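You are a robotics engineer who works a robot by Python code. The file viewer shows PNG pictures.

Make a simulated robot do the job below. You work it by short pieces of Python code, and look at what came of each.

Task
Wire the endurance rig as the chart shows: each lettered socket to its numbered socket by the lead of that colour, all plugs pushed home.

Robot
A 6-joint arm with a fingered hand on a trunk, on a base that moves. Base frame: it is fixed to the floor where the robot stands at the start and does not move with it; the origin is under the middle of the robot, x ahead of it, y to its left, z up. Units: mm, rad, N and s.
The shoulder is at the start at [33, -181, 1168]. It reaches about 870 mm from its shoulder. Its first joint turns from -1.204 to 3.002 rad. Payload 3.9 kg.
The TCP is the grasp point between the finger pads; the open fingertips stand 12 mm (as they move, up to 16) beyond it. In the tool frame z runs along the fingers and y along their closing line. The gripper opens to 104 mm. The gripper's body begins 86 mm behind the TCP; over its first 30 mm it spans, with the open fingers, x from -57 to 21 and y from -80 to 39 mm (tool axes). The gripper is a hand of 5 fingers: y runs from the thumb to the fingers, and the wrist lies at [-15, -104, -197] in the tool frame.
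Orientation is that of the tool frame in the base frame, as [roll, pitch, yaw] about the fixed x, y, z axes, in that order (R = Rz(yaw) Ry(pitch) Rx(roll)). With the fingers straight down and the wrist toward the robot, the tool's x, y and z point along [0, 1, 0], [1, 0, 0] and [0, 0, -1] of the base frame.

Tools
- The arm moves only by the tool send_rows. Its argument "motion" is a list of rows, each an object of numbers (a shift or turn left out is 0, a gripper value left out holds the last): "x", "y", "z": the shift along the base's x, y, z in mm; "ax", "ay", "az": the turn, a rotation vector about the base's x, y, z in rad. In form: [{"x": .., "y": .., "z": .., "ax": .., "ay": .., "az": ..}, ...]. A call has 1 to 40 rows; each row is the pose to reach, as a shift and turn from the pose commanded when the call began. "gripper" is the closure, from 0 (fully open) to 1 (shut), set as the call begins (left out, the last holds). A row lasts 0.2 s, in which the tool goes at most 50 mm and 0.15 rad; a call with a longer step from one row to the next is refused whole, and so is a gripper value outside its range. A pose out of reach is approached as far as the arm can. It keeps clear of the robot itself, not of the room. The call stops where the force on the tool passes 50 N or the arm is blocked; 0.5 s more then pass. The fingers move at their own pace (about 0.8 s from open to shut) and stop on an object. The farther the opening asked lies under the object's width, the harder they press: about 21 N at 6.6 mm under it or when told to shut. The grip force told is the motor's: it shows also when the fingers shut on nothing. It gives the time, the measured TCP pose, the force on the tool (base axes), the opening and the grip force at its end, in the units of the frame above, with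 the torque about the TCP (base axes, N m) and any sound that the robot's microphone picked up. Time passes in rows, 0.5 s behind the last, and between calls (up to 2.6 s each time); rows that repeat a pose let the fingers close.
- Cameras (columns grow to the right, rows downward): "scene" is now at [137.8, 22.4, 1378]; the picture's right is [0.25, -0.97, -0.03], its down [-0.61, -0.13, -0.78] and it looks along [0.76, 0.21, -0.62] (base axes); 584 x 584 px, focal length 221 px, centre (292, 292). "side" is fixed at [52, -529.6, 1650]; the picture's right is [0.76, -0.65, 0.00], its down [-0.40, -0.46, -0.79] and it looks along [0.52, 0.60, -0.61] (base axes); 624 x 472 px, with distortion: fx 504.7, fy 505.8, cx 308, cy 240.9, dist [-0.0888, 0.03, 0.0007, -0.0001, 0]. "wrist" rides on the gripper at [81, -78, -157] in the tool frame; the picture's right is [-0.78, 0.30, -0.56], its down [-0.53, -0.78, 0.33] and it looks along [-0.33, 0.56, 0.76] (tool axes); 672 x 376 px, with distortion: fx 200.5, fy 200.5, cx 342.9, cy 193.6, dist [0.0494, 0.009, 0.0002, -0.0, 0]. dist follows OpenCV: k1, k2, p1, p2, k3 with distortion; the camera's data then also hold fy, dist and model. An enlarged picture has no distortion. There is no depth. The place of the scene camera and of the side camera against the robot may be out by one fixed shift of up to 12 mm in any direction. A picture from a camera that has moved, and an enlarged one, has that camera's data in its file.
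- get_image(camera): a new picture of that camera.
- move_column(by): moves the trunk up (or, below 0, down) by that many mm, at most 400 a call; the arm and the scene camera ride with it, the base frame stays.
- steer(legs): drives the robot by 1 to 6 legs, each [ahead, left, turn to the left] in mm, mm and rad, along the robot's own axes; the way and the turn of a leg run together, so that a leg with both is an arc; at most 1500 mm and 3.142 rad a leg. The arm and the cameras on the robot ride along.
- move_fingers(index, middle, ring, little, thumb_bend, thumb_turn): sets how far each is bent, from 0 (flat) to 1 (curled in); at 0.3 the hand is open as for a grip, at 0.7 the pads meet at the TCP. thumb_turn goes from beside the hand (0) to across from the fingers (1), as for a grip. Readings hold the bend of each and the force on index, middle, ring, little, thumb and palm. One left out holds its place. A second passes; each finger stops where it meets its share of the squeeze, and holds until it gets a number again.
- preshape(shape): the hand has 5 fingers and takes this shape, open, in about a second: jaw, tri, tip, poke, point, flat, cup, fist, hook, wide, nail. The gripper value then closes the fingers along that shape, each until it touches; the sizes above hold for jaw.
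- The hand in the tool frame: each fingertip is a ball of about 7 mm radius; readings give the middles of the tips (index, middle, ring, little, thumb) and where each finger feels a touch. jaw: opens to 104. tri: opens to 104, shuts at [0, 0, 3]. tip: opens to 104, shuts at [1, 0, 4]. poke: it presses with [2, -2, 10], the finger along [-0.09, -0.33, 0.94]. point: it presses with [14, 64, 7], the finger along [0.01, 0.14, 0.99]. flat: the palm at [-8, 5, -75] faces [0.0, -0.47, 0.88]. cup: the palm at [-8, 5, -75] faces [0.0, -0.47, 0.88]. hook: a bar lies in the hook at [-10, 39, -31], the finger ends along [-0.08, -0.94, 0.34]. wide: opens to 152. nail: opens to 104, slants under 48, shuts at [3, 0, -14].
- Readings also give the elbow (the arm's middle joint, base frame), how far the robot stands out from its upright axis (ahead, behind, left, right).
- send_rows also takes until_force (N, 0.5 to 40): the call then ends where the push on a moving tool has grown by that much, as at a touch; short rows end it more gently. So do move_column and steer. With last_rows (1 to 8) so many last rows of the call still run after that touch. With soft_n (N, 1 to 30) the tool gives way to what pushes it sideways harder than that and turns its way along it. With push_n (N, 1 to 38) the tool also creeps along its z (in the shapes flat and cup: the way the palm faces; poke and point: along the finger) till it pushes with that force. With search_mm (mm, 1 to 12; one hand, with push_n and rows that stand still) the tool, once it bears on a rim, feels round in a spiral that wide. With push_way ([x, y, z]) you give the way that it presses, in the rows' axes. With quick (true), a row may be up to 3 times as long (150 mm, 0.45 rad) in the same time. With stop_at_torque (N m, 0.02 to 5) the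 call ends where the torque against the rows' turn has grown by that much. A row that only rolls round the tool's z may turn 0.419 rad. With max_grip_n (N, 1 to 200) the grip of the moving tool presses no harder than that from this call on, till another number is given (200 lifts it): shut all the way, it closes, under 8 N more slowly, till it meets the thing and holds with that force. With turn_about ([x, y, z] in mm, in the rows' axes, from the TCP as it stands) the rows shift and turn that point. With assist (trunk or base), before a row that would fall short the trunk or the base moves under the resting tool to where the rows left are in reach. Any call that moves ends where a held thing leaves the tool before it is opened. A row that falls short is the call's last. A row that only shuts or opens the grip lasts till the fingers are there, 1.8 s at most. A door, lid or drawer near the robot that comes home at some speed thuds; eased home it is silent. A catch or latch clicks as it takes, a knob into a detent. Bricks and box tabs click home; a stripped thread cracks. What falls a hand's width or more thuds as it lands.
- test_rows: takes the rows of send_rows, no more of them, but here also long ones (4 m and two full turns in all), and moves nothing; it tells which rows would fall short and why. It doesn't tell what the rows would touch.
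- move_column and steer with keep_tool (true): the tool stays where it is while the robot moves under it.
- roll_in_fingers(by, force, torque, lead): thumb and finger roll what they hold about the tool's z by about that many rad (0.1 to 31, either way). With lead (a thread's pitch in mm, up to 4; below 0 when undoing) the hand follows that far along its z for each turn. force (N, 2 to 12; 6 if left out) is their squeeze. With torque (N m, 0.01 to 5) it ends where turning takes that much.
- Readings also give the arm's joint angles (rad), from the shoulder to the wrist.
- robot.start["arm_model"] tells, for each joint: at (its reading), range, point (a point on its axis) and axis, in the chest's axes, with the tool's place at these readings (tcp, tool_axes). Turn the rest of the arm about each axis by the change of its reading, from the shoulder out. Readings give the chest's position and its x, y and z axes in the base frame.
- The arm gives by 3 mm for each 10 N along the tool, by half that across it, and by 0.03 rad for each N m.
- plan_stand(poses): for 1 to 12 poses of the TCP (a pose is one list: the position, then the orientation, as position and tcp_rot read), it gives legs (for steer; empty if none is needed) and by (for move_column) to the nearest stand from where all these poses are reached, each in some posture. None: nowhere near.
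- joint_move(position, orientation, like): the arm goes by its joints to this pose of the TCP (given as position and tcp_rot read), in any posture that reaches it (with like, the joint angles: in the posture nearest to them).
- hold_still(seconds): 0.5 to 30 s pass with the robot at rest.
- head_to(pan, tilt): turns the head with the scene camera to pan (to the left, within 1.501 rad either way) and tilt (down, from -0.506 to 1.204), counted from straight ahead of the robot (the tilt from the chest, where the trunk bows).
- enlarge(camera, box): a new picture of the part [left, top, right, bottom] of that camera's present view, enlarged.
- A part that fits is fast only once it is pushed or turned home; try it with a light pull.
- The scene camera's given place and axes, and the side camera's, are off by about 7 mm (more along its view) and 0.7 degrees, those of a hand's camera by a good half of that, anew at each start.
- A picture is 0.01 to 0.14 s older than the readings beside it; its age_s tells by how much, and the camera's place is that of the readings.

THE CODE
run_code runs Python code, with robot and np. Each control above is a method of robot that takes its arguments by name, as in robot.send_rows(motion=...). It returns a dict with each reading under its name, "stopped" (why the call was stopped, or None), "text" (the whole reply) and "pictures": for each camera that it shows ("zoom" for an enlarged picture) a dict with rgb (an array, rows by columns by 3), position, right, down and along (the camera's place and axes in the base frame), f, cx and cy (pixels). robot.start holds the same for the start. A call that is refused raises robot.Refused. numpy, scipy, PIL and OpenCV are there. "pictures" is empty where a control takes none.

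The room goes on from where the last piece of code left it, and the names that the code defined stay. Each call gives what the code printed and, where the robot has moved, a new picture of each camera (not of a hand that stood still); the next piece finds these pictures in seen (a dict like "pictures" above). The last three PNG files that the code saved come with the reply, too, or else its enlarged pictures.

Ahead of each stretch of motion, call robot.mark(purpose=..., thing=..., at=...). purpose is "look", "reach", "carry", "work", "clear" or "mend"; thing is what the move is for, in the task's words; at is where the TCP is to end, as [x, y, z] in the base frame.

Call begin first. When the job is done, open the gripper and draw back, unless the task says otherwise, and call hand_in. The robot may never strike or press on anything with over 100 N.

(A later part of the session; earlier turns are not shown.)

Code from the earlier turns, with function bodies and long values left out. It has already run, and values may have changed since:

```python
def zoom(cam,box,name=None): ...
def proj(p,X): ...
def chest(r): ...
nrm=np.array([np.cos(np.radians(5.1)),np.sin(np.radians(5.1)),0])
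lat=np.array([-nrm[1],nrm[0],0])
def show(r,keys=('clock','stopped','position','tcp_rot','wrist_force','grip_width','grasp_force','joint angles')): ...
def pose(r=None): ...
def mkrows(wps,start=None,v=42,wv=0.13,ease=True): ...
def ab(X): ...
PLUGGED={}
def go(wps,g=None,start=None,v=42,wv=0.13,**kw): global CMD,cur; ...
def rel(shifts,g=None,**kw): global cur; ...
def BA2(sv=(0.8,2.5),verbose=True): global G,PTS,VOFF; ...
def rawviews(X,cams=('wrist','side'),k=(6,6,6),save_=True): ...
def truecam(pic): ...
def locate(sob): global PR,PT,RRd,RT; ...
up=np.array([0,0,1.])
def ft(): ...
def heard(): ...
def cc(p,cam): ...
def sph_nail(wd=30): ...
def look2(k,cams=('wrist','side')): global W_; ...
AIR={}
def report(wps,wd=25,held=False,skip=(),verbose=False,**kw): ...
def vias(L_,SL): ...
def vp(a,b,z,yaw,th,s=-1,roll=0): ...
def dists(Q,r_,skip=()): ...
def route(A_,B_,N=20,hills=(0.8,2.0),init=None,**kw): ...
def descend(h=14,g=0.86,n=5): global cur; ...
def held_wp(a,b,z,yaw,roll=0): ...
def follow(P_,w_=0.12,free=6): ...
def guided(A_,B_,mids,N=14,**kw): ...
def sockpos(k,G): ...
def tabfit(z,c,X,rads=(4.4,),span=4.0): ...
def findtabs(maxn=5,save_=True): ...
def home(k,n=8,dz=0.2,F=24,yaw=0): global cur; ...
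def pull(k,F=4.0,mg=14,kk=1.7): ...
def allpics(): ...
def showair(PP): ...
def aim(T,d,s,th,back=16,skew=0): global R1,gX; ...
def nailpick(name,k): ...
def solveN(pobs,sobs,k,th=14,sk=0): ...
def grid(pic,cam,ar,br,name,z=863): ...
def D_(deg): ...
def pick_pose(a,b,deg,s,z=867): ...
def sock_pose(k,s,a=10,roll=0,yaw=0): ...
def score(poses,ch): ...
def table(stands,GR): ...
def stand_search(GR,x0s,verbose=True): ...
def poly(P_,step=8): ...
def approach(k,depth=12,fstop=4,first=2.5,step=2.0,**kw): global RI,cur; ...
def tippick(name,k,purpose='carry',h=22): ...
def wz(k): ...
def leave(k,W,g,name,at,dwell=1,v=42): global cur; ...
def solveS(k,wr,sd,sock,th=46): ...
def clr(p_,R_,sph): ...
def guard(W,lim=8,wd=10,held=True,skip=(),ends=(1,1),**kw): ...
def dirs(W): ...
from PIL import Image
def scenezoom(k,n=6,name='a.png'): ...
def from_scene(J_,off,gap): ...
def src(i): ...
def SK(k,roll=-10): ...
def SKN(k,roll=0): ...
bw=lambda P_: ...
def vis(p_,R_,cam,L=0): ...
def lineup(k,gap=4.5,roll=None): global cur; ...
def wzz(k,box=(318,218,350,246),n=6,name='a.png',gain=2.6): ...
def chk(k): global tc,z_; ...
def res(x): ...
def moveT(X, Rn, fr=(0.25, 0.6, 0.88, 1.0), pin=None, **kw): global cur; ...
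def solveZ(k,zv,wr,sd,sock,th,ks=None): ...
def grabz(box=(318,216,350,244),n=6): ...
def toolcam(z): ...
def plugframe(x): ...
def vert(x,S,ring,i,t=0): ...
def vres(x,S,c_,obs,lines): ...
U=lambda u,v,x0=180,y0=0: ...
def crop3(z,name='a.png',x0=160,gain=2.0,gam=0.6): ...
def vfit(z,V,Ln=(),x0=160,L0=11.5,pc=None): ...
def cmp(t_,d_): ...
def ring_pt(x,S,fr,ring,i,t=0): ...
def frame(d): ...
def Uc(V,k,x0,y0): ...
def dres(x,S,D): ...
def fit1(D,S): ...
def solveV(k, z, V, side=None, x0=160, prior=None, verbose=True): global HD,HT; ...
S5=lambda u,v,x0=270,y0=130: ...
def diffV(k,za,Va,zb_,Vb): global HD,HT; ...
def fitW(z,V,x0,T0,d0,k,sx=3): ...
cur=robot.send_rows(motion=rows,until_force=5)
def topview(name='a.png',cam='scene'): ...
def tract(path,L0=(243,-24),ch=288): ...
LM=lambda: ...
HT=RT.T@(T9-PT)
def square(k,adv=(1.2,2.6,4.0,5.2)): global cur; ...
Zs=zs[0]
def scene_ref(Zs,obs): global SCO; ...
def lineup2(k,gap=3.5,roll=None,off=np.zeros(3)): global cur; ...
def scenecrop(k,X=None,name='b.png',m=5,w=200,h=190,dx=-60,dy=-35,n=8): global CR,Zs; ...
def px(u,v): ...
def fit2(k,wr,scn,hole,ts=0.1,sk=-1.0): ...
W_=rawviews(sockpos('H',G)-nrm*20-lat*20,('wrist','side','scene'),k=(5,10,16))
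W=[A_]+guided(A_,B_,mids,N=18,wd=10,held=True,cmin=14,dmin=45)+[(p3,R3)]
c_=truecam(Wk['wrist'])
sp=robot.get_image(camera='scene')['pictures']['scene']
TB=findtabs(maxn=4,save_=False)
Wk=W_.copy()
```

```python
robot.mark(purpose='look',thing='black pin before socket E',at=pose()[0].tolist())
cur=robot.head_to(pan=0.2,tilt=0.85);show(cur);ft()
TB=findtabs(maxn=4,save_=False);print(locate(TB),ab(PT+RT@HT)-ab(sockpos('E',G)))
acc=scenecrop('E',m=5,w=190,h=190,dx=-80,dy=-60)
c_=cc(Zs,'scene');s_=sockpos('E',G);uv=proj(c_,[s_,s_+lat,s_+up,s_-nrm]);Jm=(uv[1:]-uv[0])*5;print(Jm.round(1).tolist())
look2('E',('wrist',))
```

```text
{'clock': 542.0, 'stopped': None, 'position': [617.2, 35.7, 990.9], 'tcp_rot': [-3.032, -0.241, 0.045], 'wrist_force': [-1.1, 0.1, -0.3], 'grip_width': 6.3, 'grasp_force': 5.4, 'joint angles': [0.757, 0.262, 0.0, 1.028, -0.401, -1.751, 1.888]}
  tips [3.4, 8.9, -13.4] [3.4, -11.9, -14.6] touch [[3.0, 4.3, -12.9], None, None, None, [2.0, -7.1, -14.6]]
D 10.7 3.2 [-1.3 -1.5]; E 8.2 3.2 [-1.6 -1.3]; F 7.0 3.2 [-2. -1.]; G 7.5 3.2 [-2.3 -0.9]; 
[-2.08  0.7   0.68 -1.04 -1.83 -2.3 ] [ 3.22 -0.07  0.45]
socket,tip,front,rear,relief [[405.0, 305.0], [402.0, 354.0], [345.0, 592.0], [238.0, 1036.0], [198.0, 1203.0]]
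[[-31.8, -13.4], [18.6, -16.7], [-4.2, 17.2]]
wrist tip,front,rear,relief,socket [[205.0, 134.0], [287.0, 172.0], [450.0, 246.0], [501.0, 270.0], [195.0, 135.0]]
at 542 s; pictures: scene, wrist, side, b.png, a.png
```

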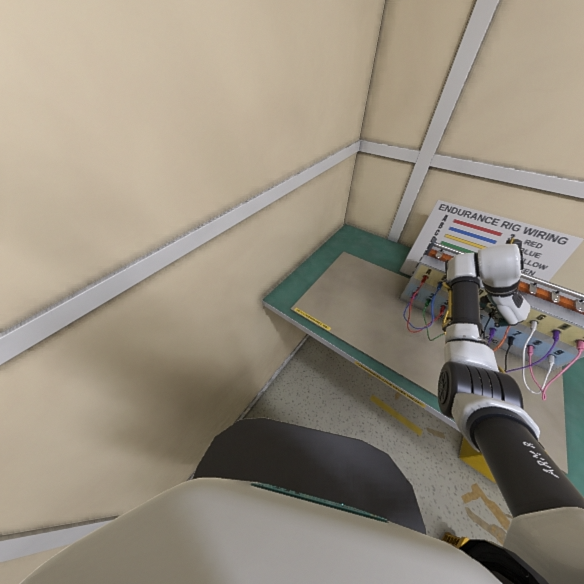

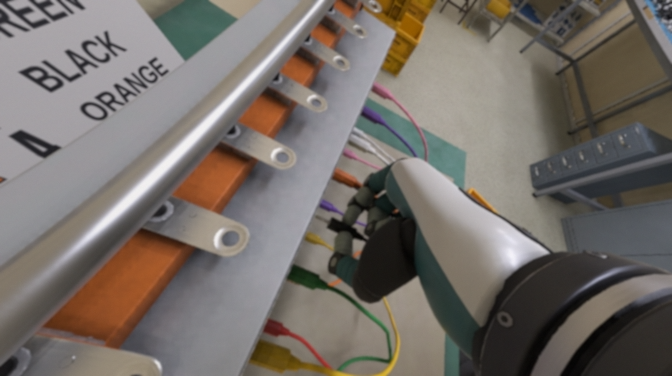

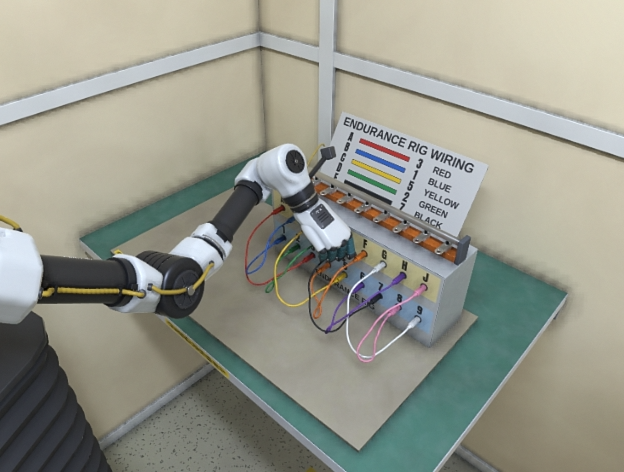

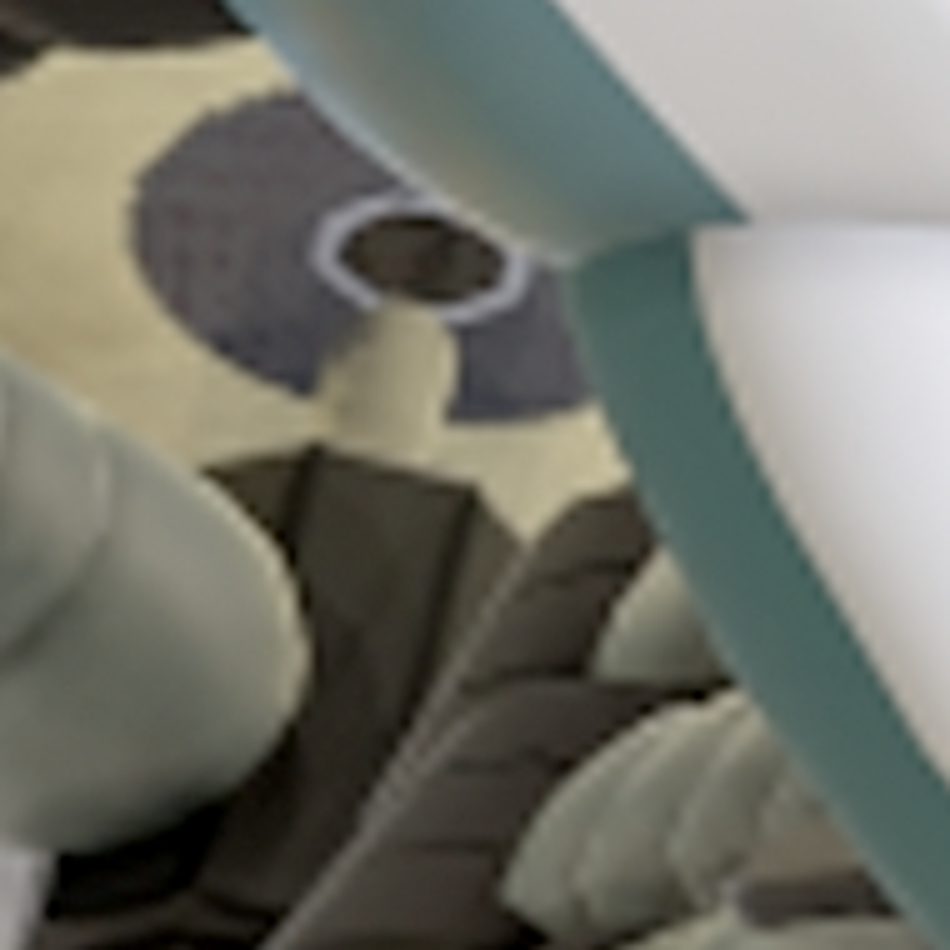

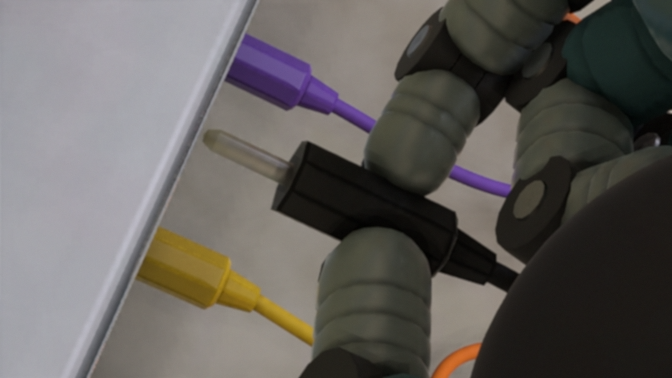

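```python
s=lat*0.1+up*0.4
robot.mark(purpose='work',thing='black plug into socket E',at=(pose()[0]+s+nrm*17).tolist())
p0,_=pose()
rel([s+nrm*1.5*i for i in range(1,9)],until_force=4);ft();print(heard(),ab(pose()[0])-ab(p0))
acc=scenecrop('E',m=5,w=190,h=190,dx=-80,dy=-60);look2('E',('wrist',))
```

```text
{'clock': 544.3, 'stopped': "stopped in row 8: the force on the tool changed by as much as was asked; the commanded pose now lies on the row's line, as far along as the tool got", 'position': [626.2, 37.1, 992.2], 'wrist_force': [-2.6, -1.6, -0.5], 'torque': [0.04, -0.03, -0.03], 'grip_width': 6.3, 'grasp_force': 11.0, 'finger forces': [9.1, 0.0, 0.0, 0.0, 7.9, 0.0]}
  tips [5.6, 8.9, -13.8] [2.4, -11.5, -15.4] touch [[5.1, 5.4, -13.0], None, None, None, [3.2, -5.6, -14.1]]
[] [-9.09  0.64  1.3 ]
socket,tip,front,rear,relief [[406.0, 307.0], [403.0, 356.0], [345.0, 594.0], [239.0, 1037.0], [199.0, 1204.0]]
wrist tip,front,rear,relief,socket [[205.0, 134.0], [287.0, 172.0], [450.0, 246.0], [501.0, 270.0], [252.0, 168.0]]
at 544 s; pictures: scene, wrist, side, b.png, a.png
```

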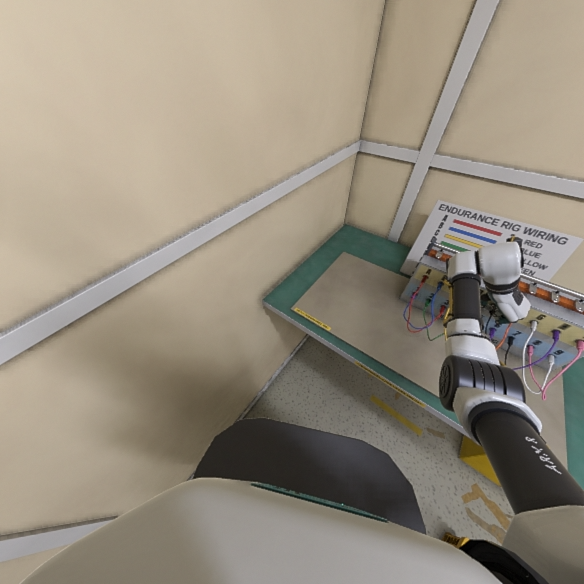

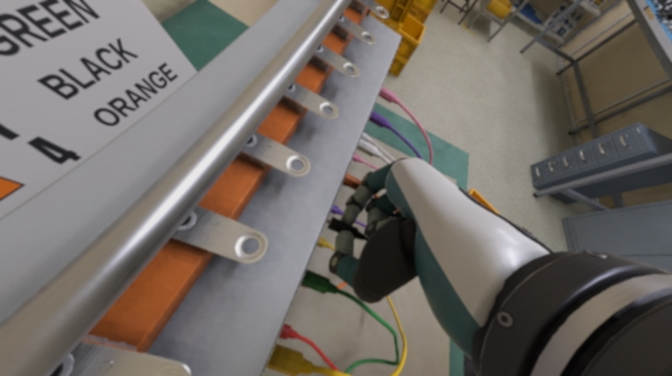

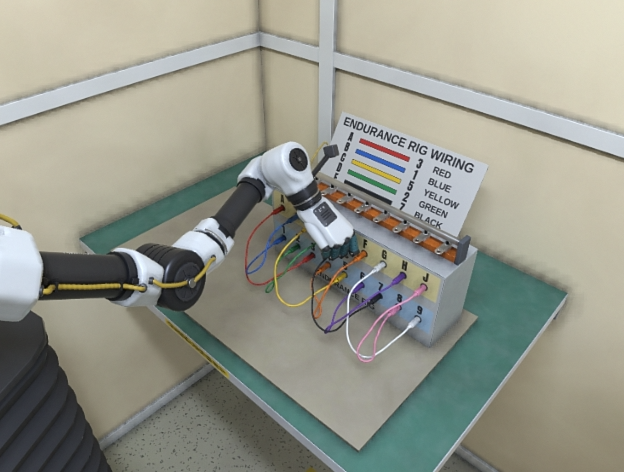

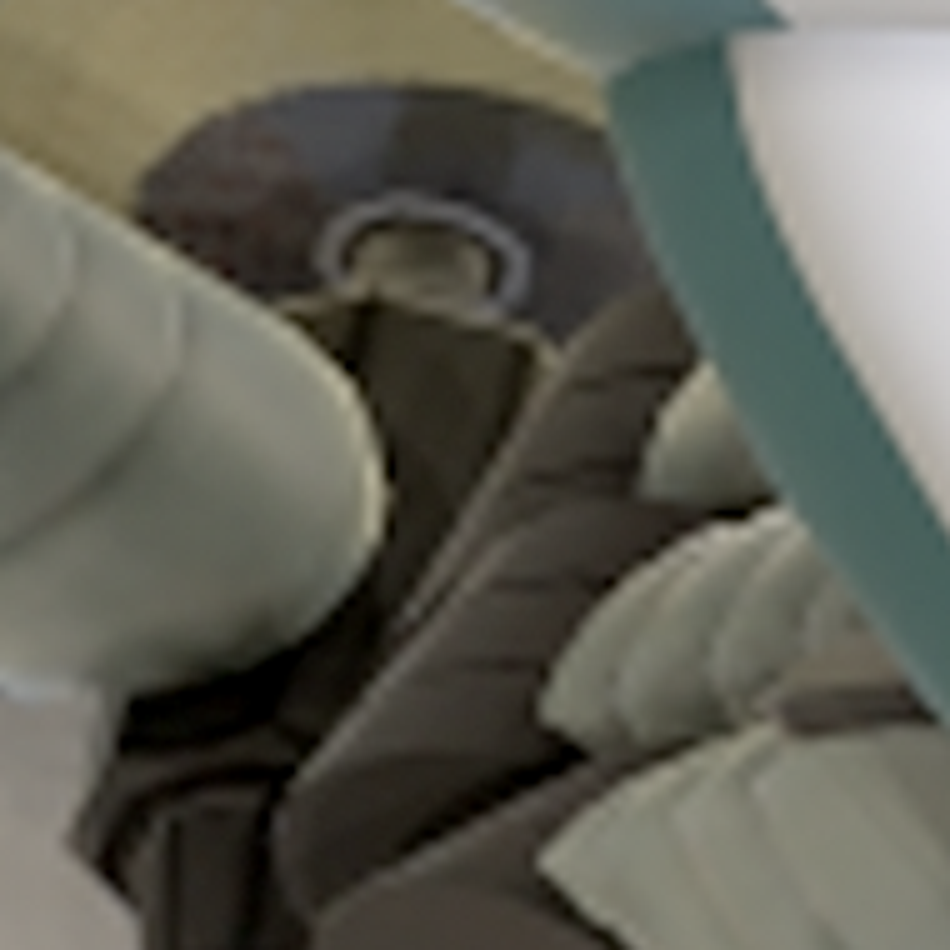

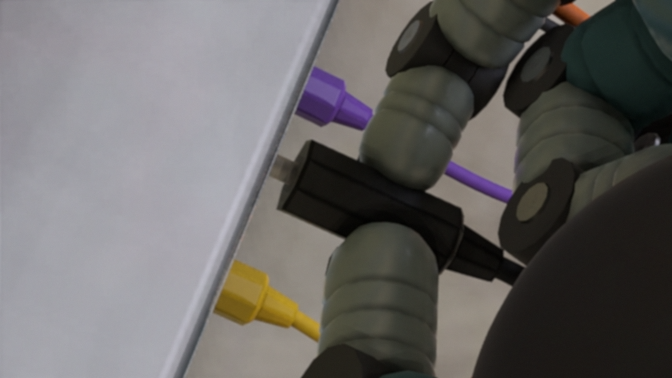

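```python
p0,_=pose()
rel([nrm*2.1*i+lat*0.03*min(i,7)+up*0.03*min(i,7) for i in range(1,12)],until_force=28,g=1.0,max_grip_n=200);ft();hd=heard();print(hd,ab(pose()[0])-ab(p0))
look2('E',('wrist',));TB=findtabs(maxn=3,save_=False);print(locate(TB))
for F_ in np.array(cur['fingertips'])[[0,4]]: print(ab(PT+RT@F_)-ab(sockpos('E',G)))
print(proj(truecam(W_['wrist']),[sockpos('E',G)-nrm*x for x in (24.7,31)]).round().tolist())
acc=scenecrop('E',m=5,w=190,h=190,dx=-80,dy=-60)
```

```text
{'clock': 547.0, 'stopped': None, 'position': [640.3, 39.2, 992.0], 'wrist_force': [-21.7, -0.4, 0.5], 'torque': [0.0, -0.22, -0.05], 'grip_width': 6.0, 'grasp_force': 20.8, 'finger forces': [20.0, 0.0, 0.0, 0.0, 22.0, 0.1]}
  tips [3.8, 9.0, -14.4] [-0.3, -9.2, -15.9] touch [[1.4, 4.9, -12.2], None, None, None, [0.3, -6.1, -13.6]]
['heard: snap'] [-14.23   0.9   -0.2 ]
wrist tip,front,rear,relief,socket [[205.0, 134.0], [287.0, 172.0], [450.0, 246.0], [501.0, 270.0], [348.0, 191.0]]
D 8.1 3.2 [-3.3 -0.8]; E 8.1 3.2 [-3.4 -1. ]; F 5.6 3.2 [-3.5 -1.6]; 
[-3.25 -0.63 -0.02  0.8  -2.19 -1.99]
[10.35 -9.73  0.86]
[14.33  8.38  3.35]
[[475.0, 252.0], [511.0, 268.0]]
socket,tip,front,rear,relief [[403.0, 303.0], [458.0, -25.0], [401.0, 201.0], [296.0, 620.0], [257.0, 777.0]]
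at 547 s; pictures: scene, wrist, side, a.png, b.png
```

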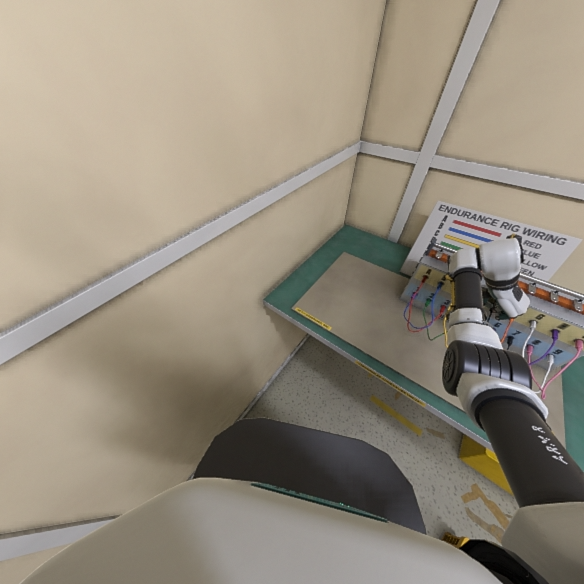

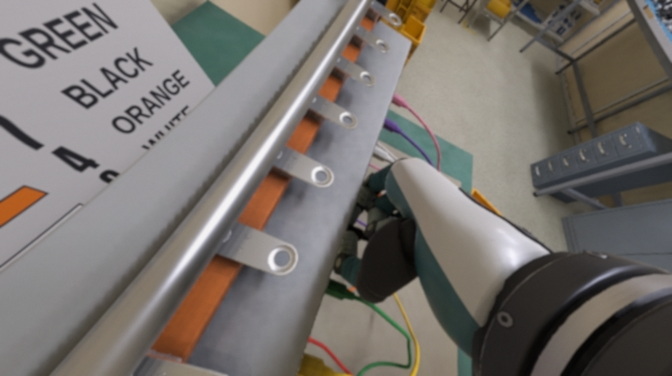

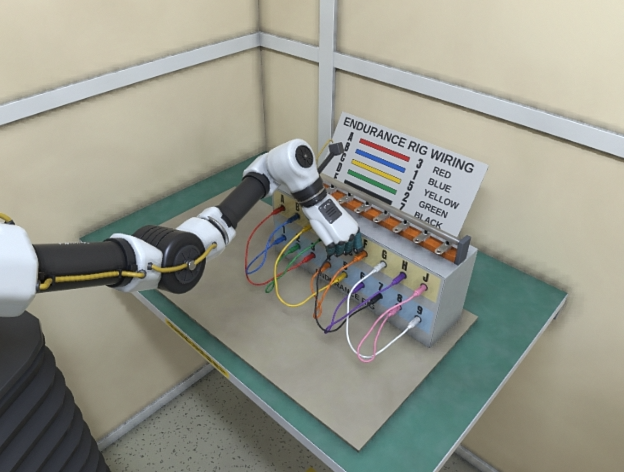

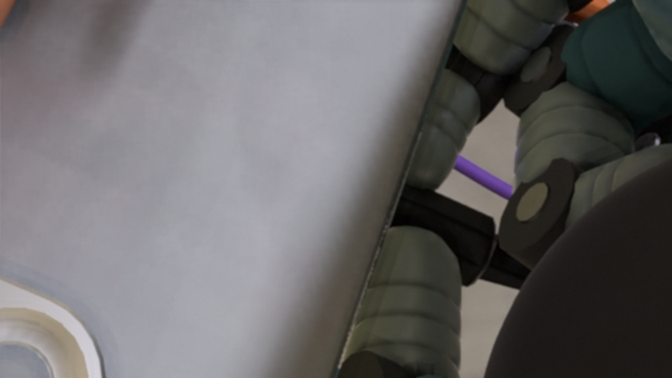

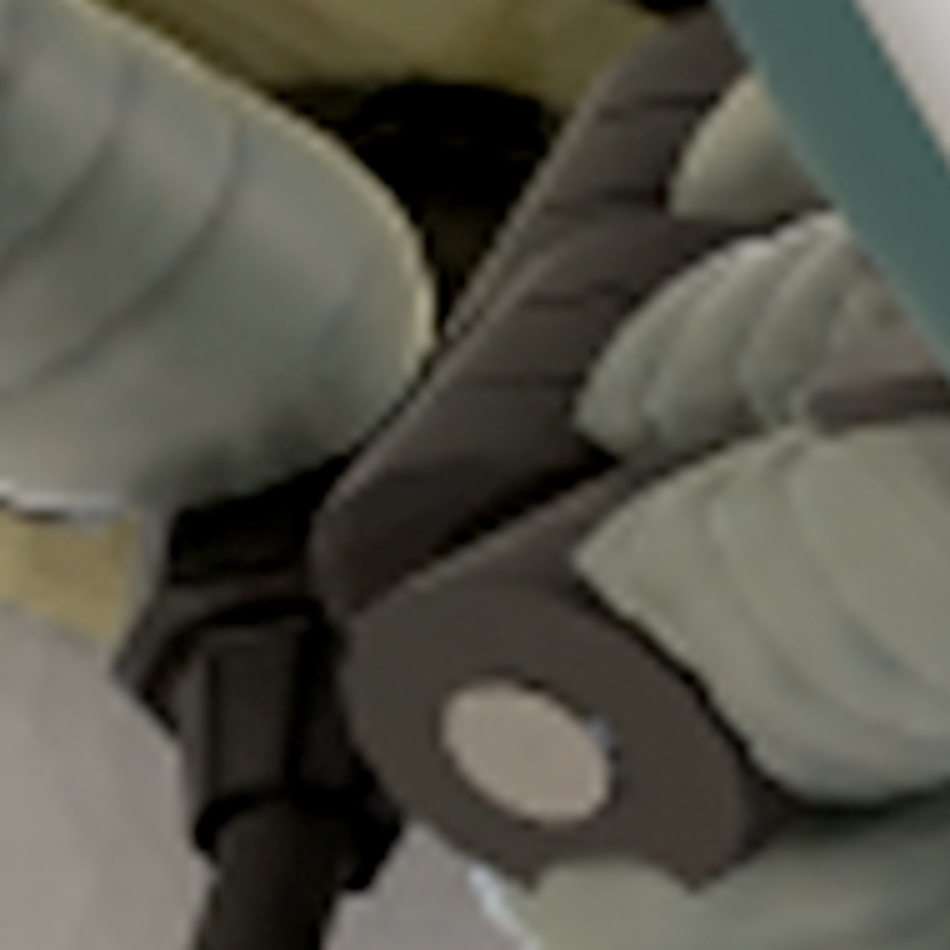

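```python
p0,_=pose();f=pull('E',F=3.5,kk=1.72);ft();print(ab(pose()[0])-ab(p0));PLUGGED['E']='black'
look2('E',('wrist','side'));TB=findtabs(maxn=3,save_=False);print(locate(TB))
print(proj(truecam(W_['wrist']),[sockpos('E',G)-nrm*x for x in (24.7,31)]).round().tolist())
```

```text
{'clock': 547.9, 'stopped': None, 'position': [638.5, 38.6, 990.9], 'wrist_force': [2.7, -1.3, -1.3], 'torque': [0.03, 0.05, -0.01], 'grip_width': 4.8, 'grasp_force': 14.5, 'finger forces': [13.8, 0.0, 0.1, 0.0, 12.8, 0.0]}
pull force 2.6 []
  tips [4.3, 9.1, -12.9] [1.4, -11.0, -16.2] touch [[4.4, 4.9, -12.6], None, None, None, [1.0, -5.3, -14.0]]
[ 1.84 -0.45 -1.1 ]
wrist tip,front,rear,relief,socket [[205.0, 134.0], [287.0, 172.0], [450.0, 246.0], [501.0, 270.0], [322.0, 192.0]]
side tip,front,rear,relief,socket [[371.0, 203.0], [338.0, 225.0], [269.0, 271.0], [246.0, 286.0], [322.0, 239.0]]
D 7.7 3.2 [-2.1 -2.4]; E 7.7 3.2 [-2.4 -2.6]; F 5.9 3.2 [-3.1 -3.2]; 
[-3.28  1.06 -0.65 -0.33 -1.93 -4.54]
[[454.0, 241.0], [491.0, 258.0]]
at 548 s; pictures: scene, wrist, side, a.png, b.png
```

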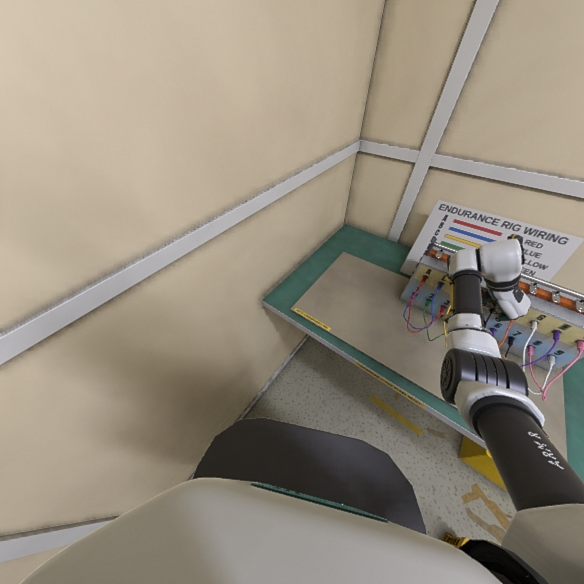

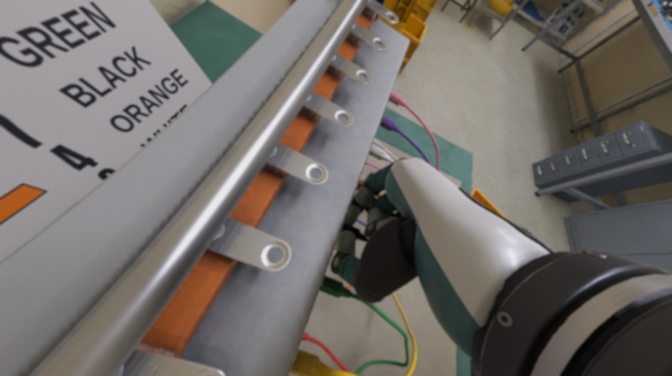

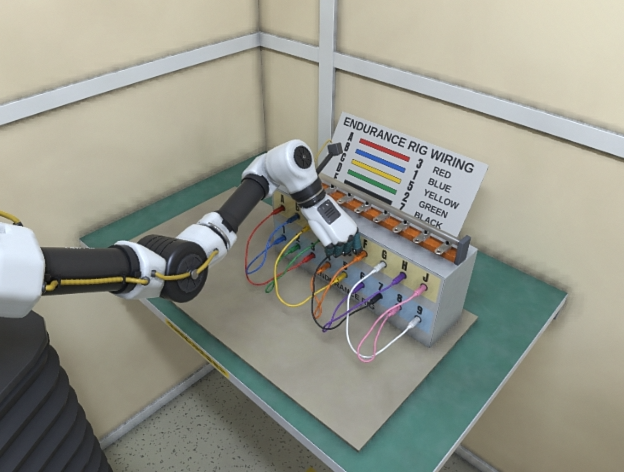

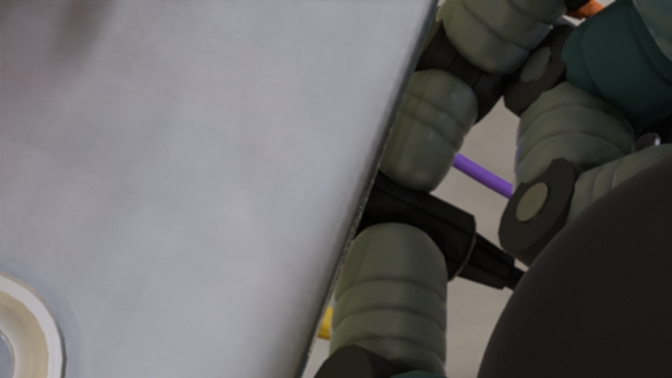

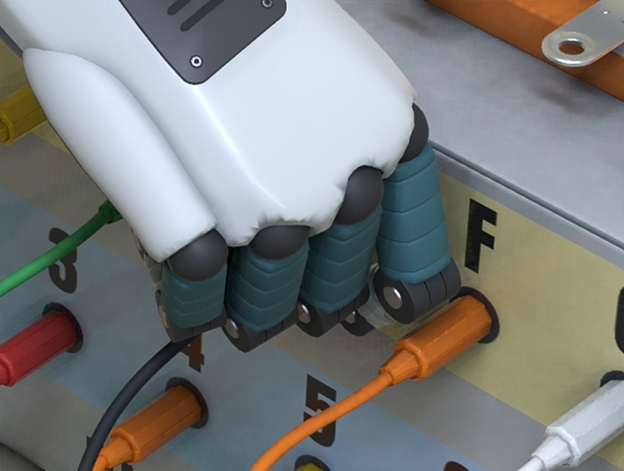

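```python
AIR['black']=poly([(36,-288,919),(70,-282,905),(105,-268,888),(132,-245,885),(142,-222,915),(130,-205,955),(100,-196,986),(70,-193,1000),(36,-192,1004)],3)
Cs_=robot.get_image(camera='side')['pictures']['side']['position'];Cn_=robot.get_image(camera='scene')['pictures']['scene']['position']
keys='ABCDEFGHJ123456789';SP=np.array([sockpos(k,G)-nrm*x for k in keys for x in (0,25)])
def occl(p_,R_,C):
    A=np.array(list(sph_nail(100).values()));X=p_+A[:,:3]@R_.T;r_=A[:,3]
    wr=p_+R_@np.array([-15,-104,-197.]);el=np.array(cur['elbow'])+(p_-pose()[0])*np.array([0.75,0.75,0.3])
    X=np.vstack([X,[wr+(el-wr)*f for f in np.linspace(0,1,8)]]);r_=np.r_[r_,[55]*8]
    m=[]
    for S in SP:
        d=S-C;L=np.linalg.norm(d);d/=L;t_=np.clip((X-C)@d,0,L);m.append((np.linalg.norm(X-C-t_[:,None]*d,axis=1)-r_).min())
    return round(min(m))
for a,b,z,yaw in [(200,-190,1060,10),(240,-160,1020,30),(250,-140,1000,40),(270,-160,980,50),(260,-100,1000,50),(280,-200,960,60),(230,-80,1040,40),(300,-160,960,60)]:
    P_=held_wp(a,b,z,yaw);print((a,b,z,yaw),occl(*P_,Cs_),occl(*P_,Cn_),[round(float(v),2) for v in score([P_],chest(cur))[0][:2]],min(v_[0] for v_ in clr(*P_,sph_nail(100)).values()))
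```

```text
(200, -190, 1060, 10) 1 -48 [-1.0, 0.0] 100.3
(240, -160, 1020, 30) 48 -46 [0.1, 156.25] 98.1
(250, -140, 1000, 40) 67 -20 [-0.0, 151.53] 80.8
(270, -160, 980, 50) 90 -8 [0.08, 118.15] 85.7
(260, -100, 1000, 50) 74 -19 [-0.15, 147.88] 70.1
(280, -200, 960, 60) 104 23 [0.23, 78.87] 84.7
(230, -80, 1040, 40) 33 -52 [-0.08, 184.28] 80.5
(300, -160, 960, 60) 122 36 [0.09, 96.66] 92.2
at 548 s; pictures: none, as the robot has not moved
```

```python
p,R=pose();A_=(p-nrm*10+up*28,R);M_=(p-nrm*45+up*48,R)
W1=[(p-nrm*2+up*5,R),(p-nrm*6+up*16,R),A_,M_]
W2=[held_wp(130,-198,1048,14,5),held_wp(205,-202,1020,33,3),held_wp(275,-205,972,55,0)]
ok=report(W1+W2,wd=16) and guard(W1,lim=8,wd=16,held=False,ends=(1,0),v=30) and guard(W2,lim=15,wd=100,held=False,ends=(0,0),start=M_);print(ok)
if ok:
    f=np.array(cur['wrist_force'])@nrm;s0=nrm*f/1.7
    rws,pp,rr=mkrows(W1,start=(p,R),v=30)
    for r_ in rws:
        for a,s in zip('xyz',s0): r_[a]+=float(s)
    allr=[dict(x=float(s0[0]),y=float(s0[1]),z=float(s0[2]))]+rws
    robot.mark(purpose='clear',thing='let go of the black plug and draw back',at=W2[-1][0].tolist())
    cur=robot.send_rows(motion=allr,gripper=0.862);show(cur);print(heard())
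    if cur['stopped'] is None:
        go(W2,g=0.0);print(heard(),cur['grip_width'])
zoom('side',[255,180,375,290],'a.png');zoom('side',[330,235,450,345],'b.png');zoom('side',[225,180,465,380],'c.png');
```

```text
rows 10 det 79.27 margin 0.0 err 6.0 dq 0.27 {'rig': (10.9, 'tip', 0), 'rail': (32.9, 'tip', 0), 'mat': (104.5, 'itip', 9), 'plugs': (13.4, 'itip', 0), 'cords': (22.5, 'itip', 0)}
 pinch [[19, -194, 1028], [51, -194, 1053], [94, -196, 1052], [134, -198, 1047], [165, -200, 1039], [193, -201, 1026], [219, -203, 1013], [243, -204, 998], [266, -205, 980], [275, -205, 972]]
would fall short: row 4 (row 4: joint 5 at its end (1 is at the shoulder); short by 21.0 mm and 0.052 rad; another posture of the arm reaches the last pose; with assist the robot looks for a place fro
False
at 548 s; pictures: scene, wrist, side, a.png, b.png, c.png
```

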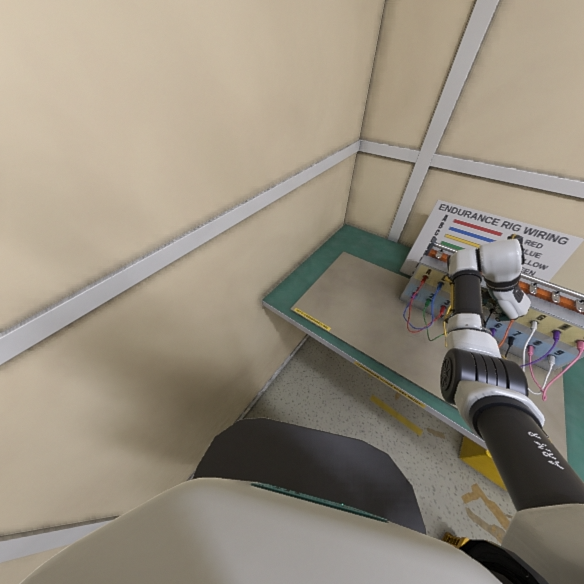

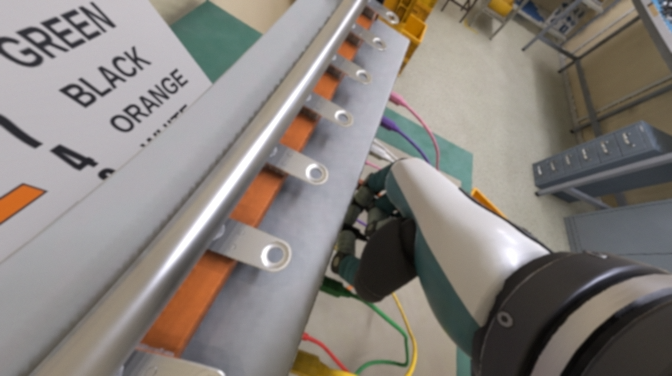

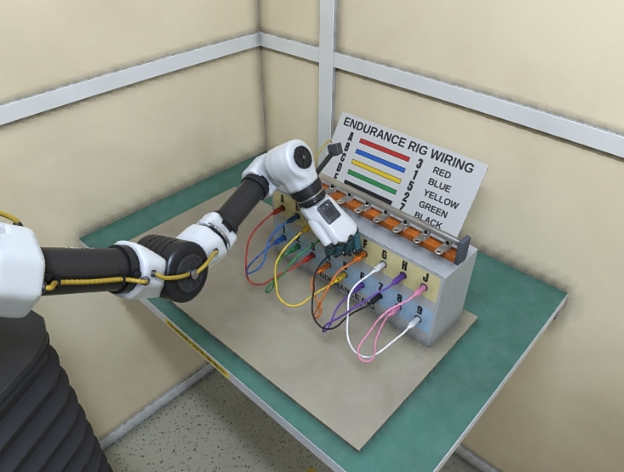

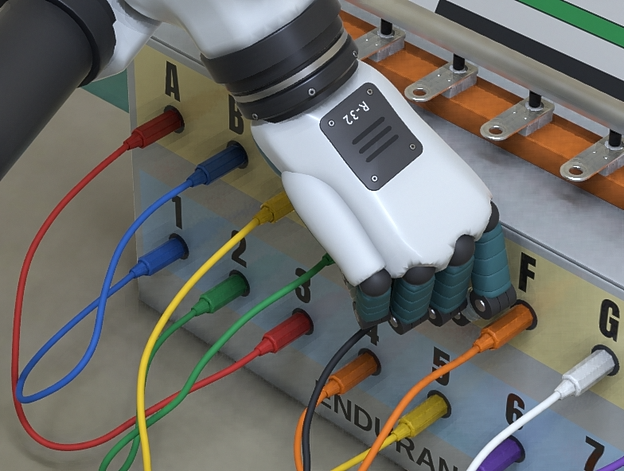

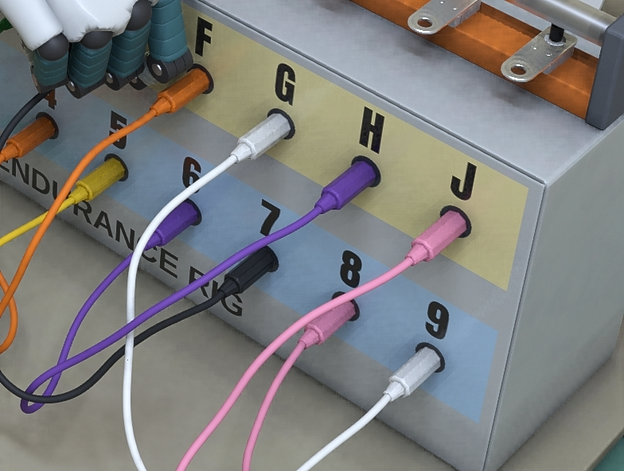

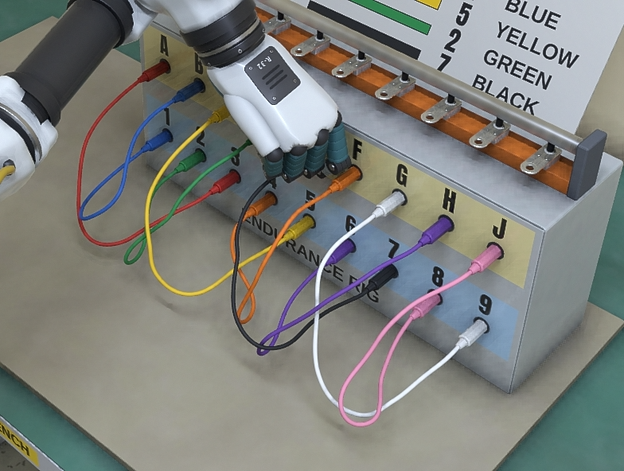

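```python
p,R=pose();A_=(p-nrm*10+up*28,R)
for X in ((60,-194,1050),(110,-196,1048),(160,-198,1035),(210,-202,1012),(265,-205,980)):
    print(X,[(y_,)+tuple(round(float(v_),2) for v_ in score([held_wp(*X,y_,3)],chest(cur))[0][:2]) for y_ in (8,18,28,40,52,62)])
M_=held_wp(62,-194,1050,14,6)
W1=[(p-nrm*2+up*5,R),(p-nrm*6+up*16,R),A_,M_]
W2=[held_wp(115,-196,1046,28,4),held_wp(165,-199,1032,40,3),held_wp(215,-202,1008,50,1),held_wp(268,-205,976,58,0)]
ok=report(W1+W2,wd=16) and guard(W1,lim=8,wd=16,held=False,ends=(1,0),v=30) and guard(W2,lim=12,wd=100,held=False,ends=(0,0),start=M_);print(ok,occl(*W2[-1],Cs_),occl(*W2[-1],Cn_))
```

```text
(60, -194, 1050) [(8, 0.12, 303.26), (18, 0.17, 292.75), (28, 0.23, 276.2), (40, 0.29, 251.93), (52, 0.36, 226.85), (62, 0.42, 207.37)]
(110, -196, 1048) [(8, 0.0, 264.01), (18, 0.06, 247.12), (28, 0.12, 226.33), (40, 0.19, 198.69), (52, 0.27, 171.29), (62, 0.35, 150.45)]
(160, -198, 1035) [(8, -1.0, 0.0), (18, -1.0, 0.0), (28, 0.06, 179.94), (40, 0.13, 152.14), (52, 0.23, 124.43), (62, 0.33, 102.59)]
(210, -202, 1012) [(8, -1.0, 0.0), (18, -1.0, 0.0), (28, 0.05, 145.3), (40, 0.14, 119.21), (52, 0.25, 92.46), (62, 0.29, 70.04)]
(265, -205, 980) [(8, -1.0, 0.0), (18, 0.04, 142.3), (28, 0.11, 124.54), (40, 0.21, 101.67), (52, 0.23, 77.87), (62, 0.19, 56.59)]
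rows 10 det 73.41 margin 0.1 err 0.1 dq 0.26 {'rig': (10.5, 'tip', 0), 'rail': (32.5, 'tip', 0), 'mat': (108.5, 'itip', 9), 'plugs': (12.1, 'itip', 0), 'cords': (21.6, 'itip', 0)}
 pinch [[19, -194, 1026], [44, -194, 1047], [74, -194, 1050], [99, -195, 1048], [125, -197, 1044], [154, -198, 1036], [186, -200, 1023], [220, -202, 1005], [253, -204, 986], [268, -205, 976]]
every row is in reach
clearances [6, 18, 33, 39]
clearances [35, 40, 45, 49, 57, 67, 80, 86]
True 85 3
at 548 s; pictures: scene, wrist, side
```

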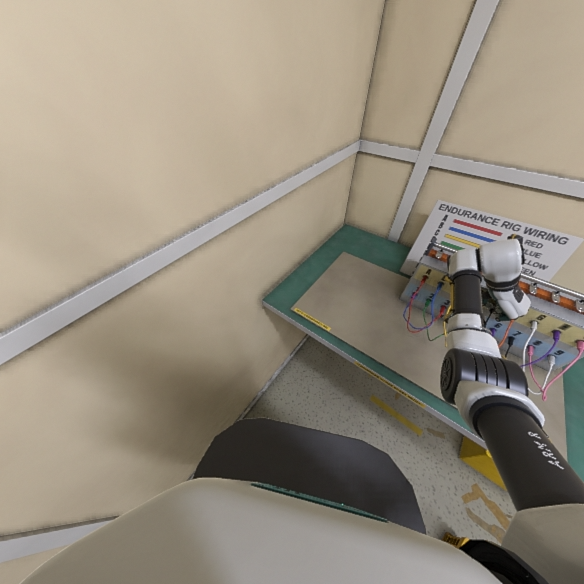

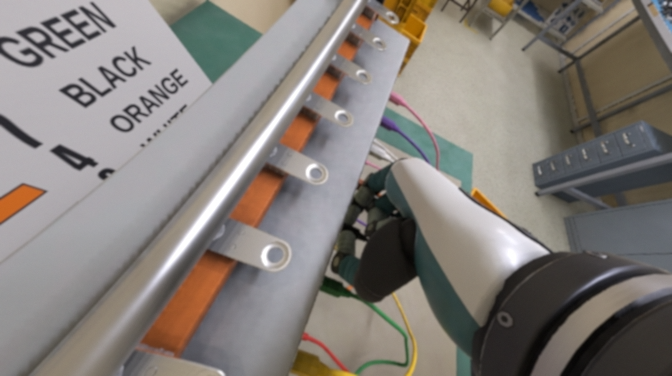

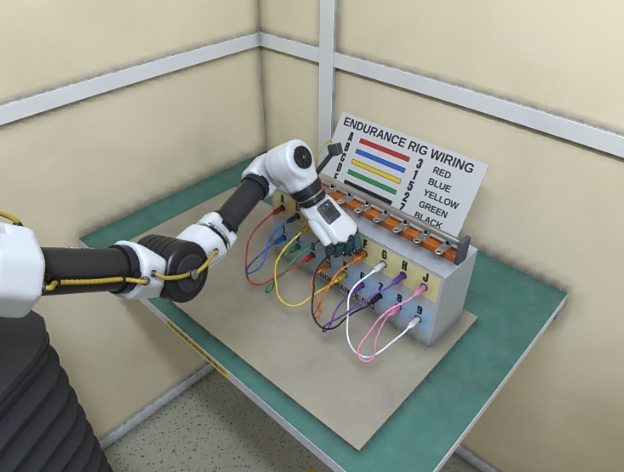

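```python
f=np.array(cur['wrist_force'])@nrm;s0=nrm*f/1.7
rws,pp,rr=mkrows(W1,start=(p,R),v=30)
for r_ in rws:
    for a,s in zip('xyz',s0): r_[a]+=float(s)
allr=[dict(x=float(s0[0]),y=float(s0[1]),z=float(s0[2]))]+rws
robot.mark(purpose='clear',thing='let go of the black plug and draw back',at=W2[-1][0].tolist())
cur=robot.send_rows(motion=allr,gripper=0.862);show(cur);print(heard())
if cur['stopped'] is None:
    go(W2,g=0.0);print(heard(),cur['grip_width'])
Z1=zoom('side',[260,185,364,289],'a.png');Z2=zoom('side',[335,235,445,339],'b.png');zoom('side',[225,105,495,380],'c.png');
```

```text
{'clock': 549.4, 'stopped': None, 'position': [586.8, 34.4, 1036.3], 'tcp_rot': [-3.031, -0.248, 0.2], 'wrist_force': [-0.5, 0.4, 0.1], 'grip_width': 15.4, 'grasp_force': 0.0, 'joint angles': [0.651, 0.29, 0.0, 1.367, -0.363, -1.89, 1.693]}
[]
{'clock': 552.0, 'stopped': None, 'position': [382.7, 4.7, 959.5], 'tcp_rot': [3.14, -0.246, 1.0], 'wrist_force': [-0.9, 0.5, 0.8], 'grip_width': 90.5, 'grasp_force': 0.1, 'joint angles': [-0.305, 0.45, 0.0, 2.292, -0.155, -1.578, 1.408]}
  err [-0.53 -0.83 -1.83] [-0.14 -0.01  0.18]
[] 90.5
at 553 s; pictures: scene, wrist, side, a.png, b.png, c.png
```

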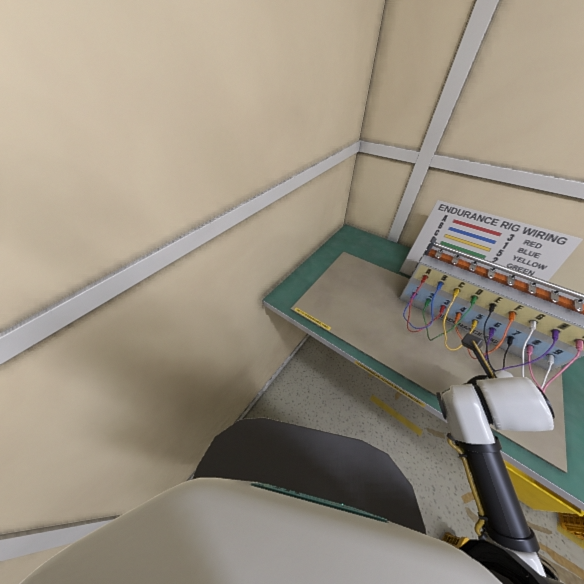

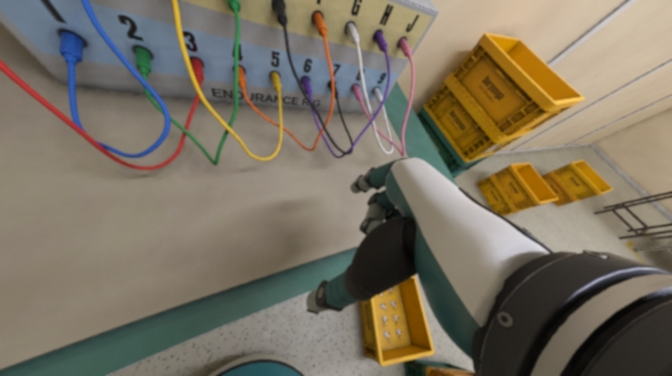

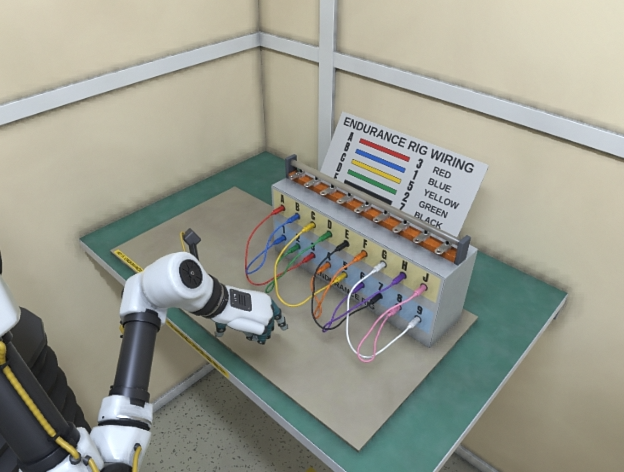

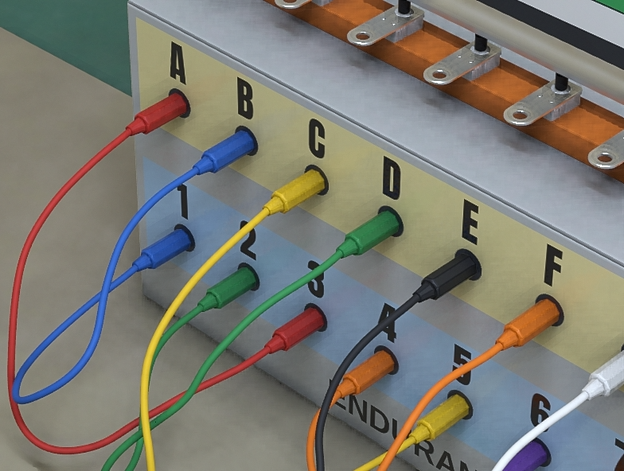

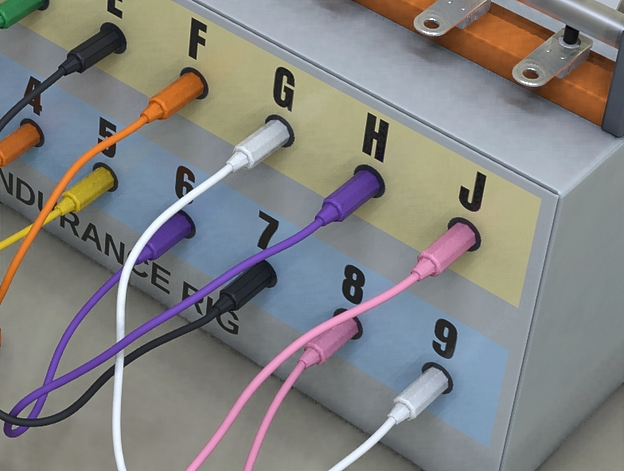

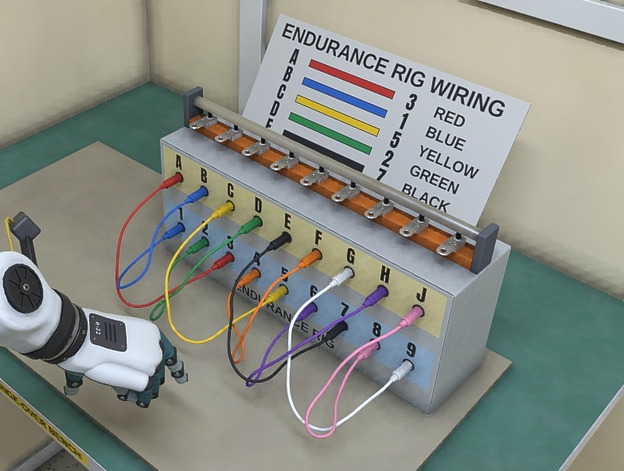

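```python
from PIL import ImageDraw
rows_=[]
for grp in ('ABCDEF','GHJ123','456789'):
    tl=[]
    for k in grp:
        z=rawviews(sockpos(k,G)-nrm*14,('side',),k=(6,),save_=False)['side'];c_=cc(z,'side')
        uv=proj(c_,[sockpos(k,G)-nrm*x for x in (0,24.7,33.7,14)]);u,v=uv[3]
        im=Image.fromarray(np.asarray(z['rgb']).astype('uint8')).crop((int(u)-50,int(v)-48,int(u)+50,int(v)+48)).resize((300,288),Image.BICUBIC);d=ImageDraw.Draw(im)
        for q in uv[:3]:
            x,y=(q[0]+0.5-int(u)+50)*3,(q[1]+0.5-int(v)+48)*3;d.ellipse([x-3,y-3,x+3,y+3],fill=(0,255,255))
        d.text((5,5),k+' '+PLUGGED[k],fill=(255,255,255));tl.append(np.asarray(im))
    rows_.append(np.hstack(tl))
Image.fromarray(np.vstack(rows_)).save('a.png');print(PLUGGED,len(PLUGGED))
```

```text
{'2': 'green', '3': 'red', '1': 'blue', 'B': 'blue', '4': 'orange', 'D': 'green', 'A': 'red', '5': 'yellow', '6': 'purple', 'C': 'yellow', 'F': 'orange', '7': 'black', '8': 'pink', '9': 'white', 'J': 'pink', 'G': 'white', 'H': 'purple', 'E': 'black'} 18
at 561 s; pictures: a.png
```

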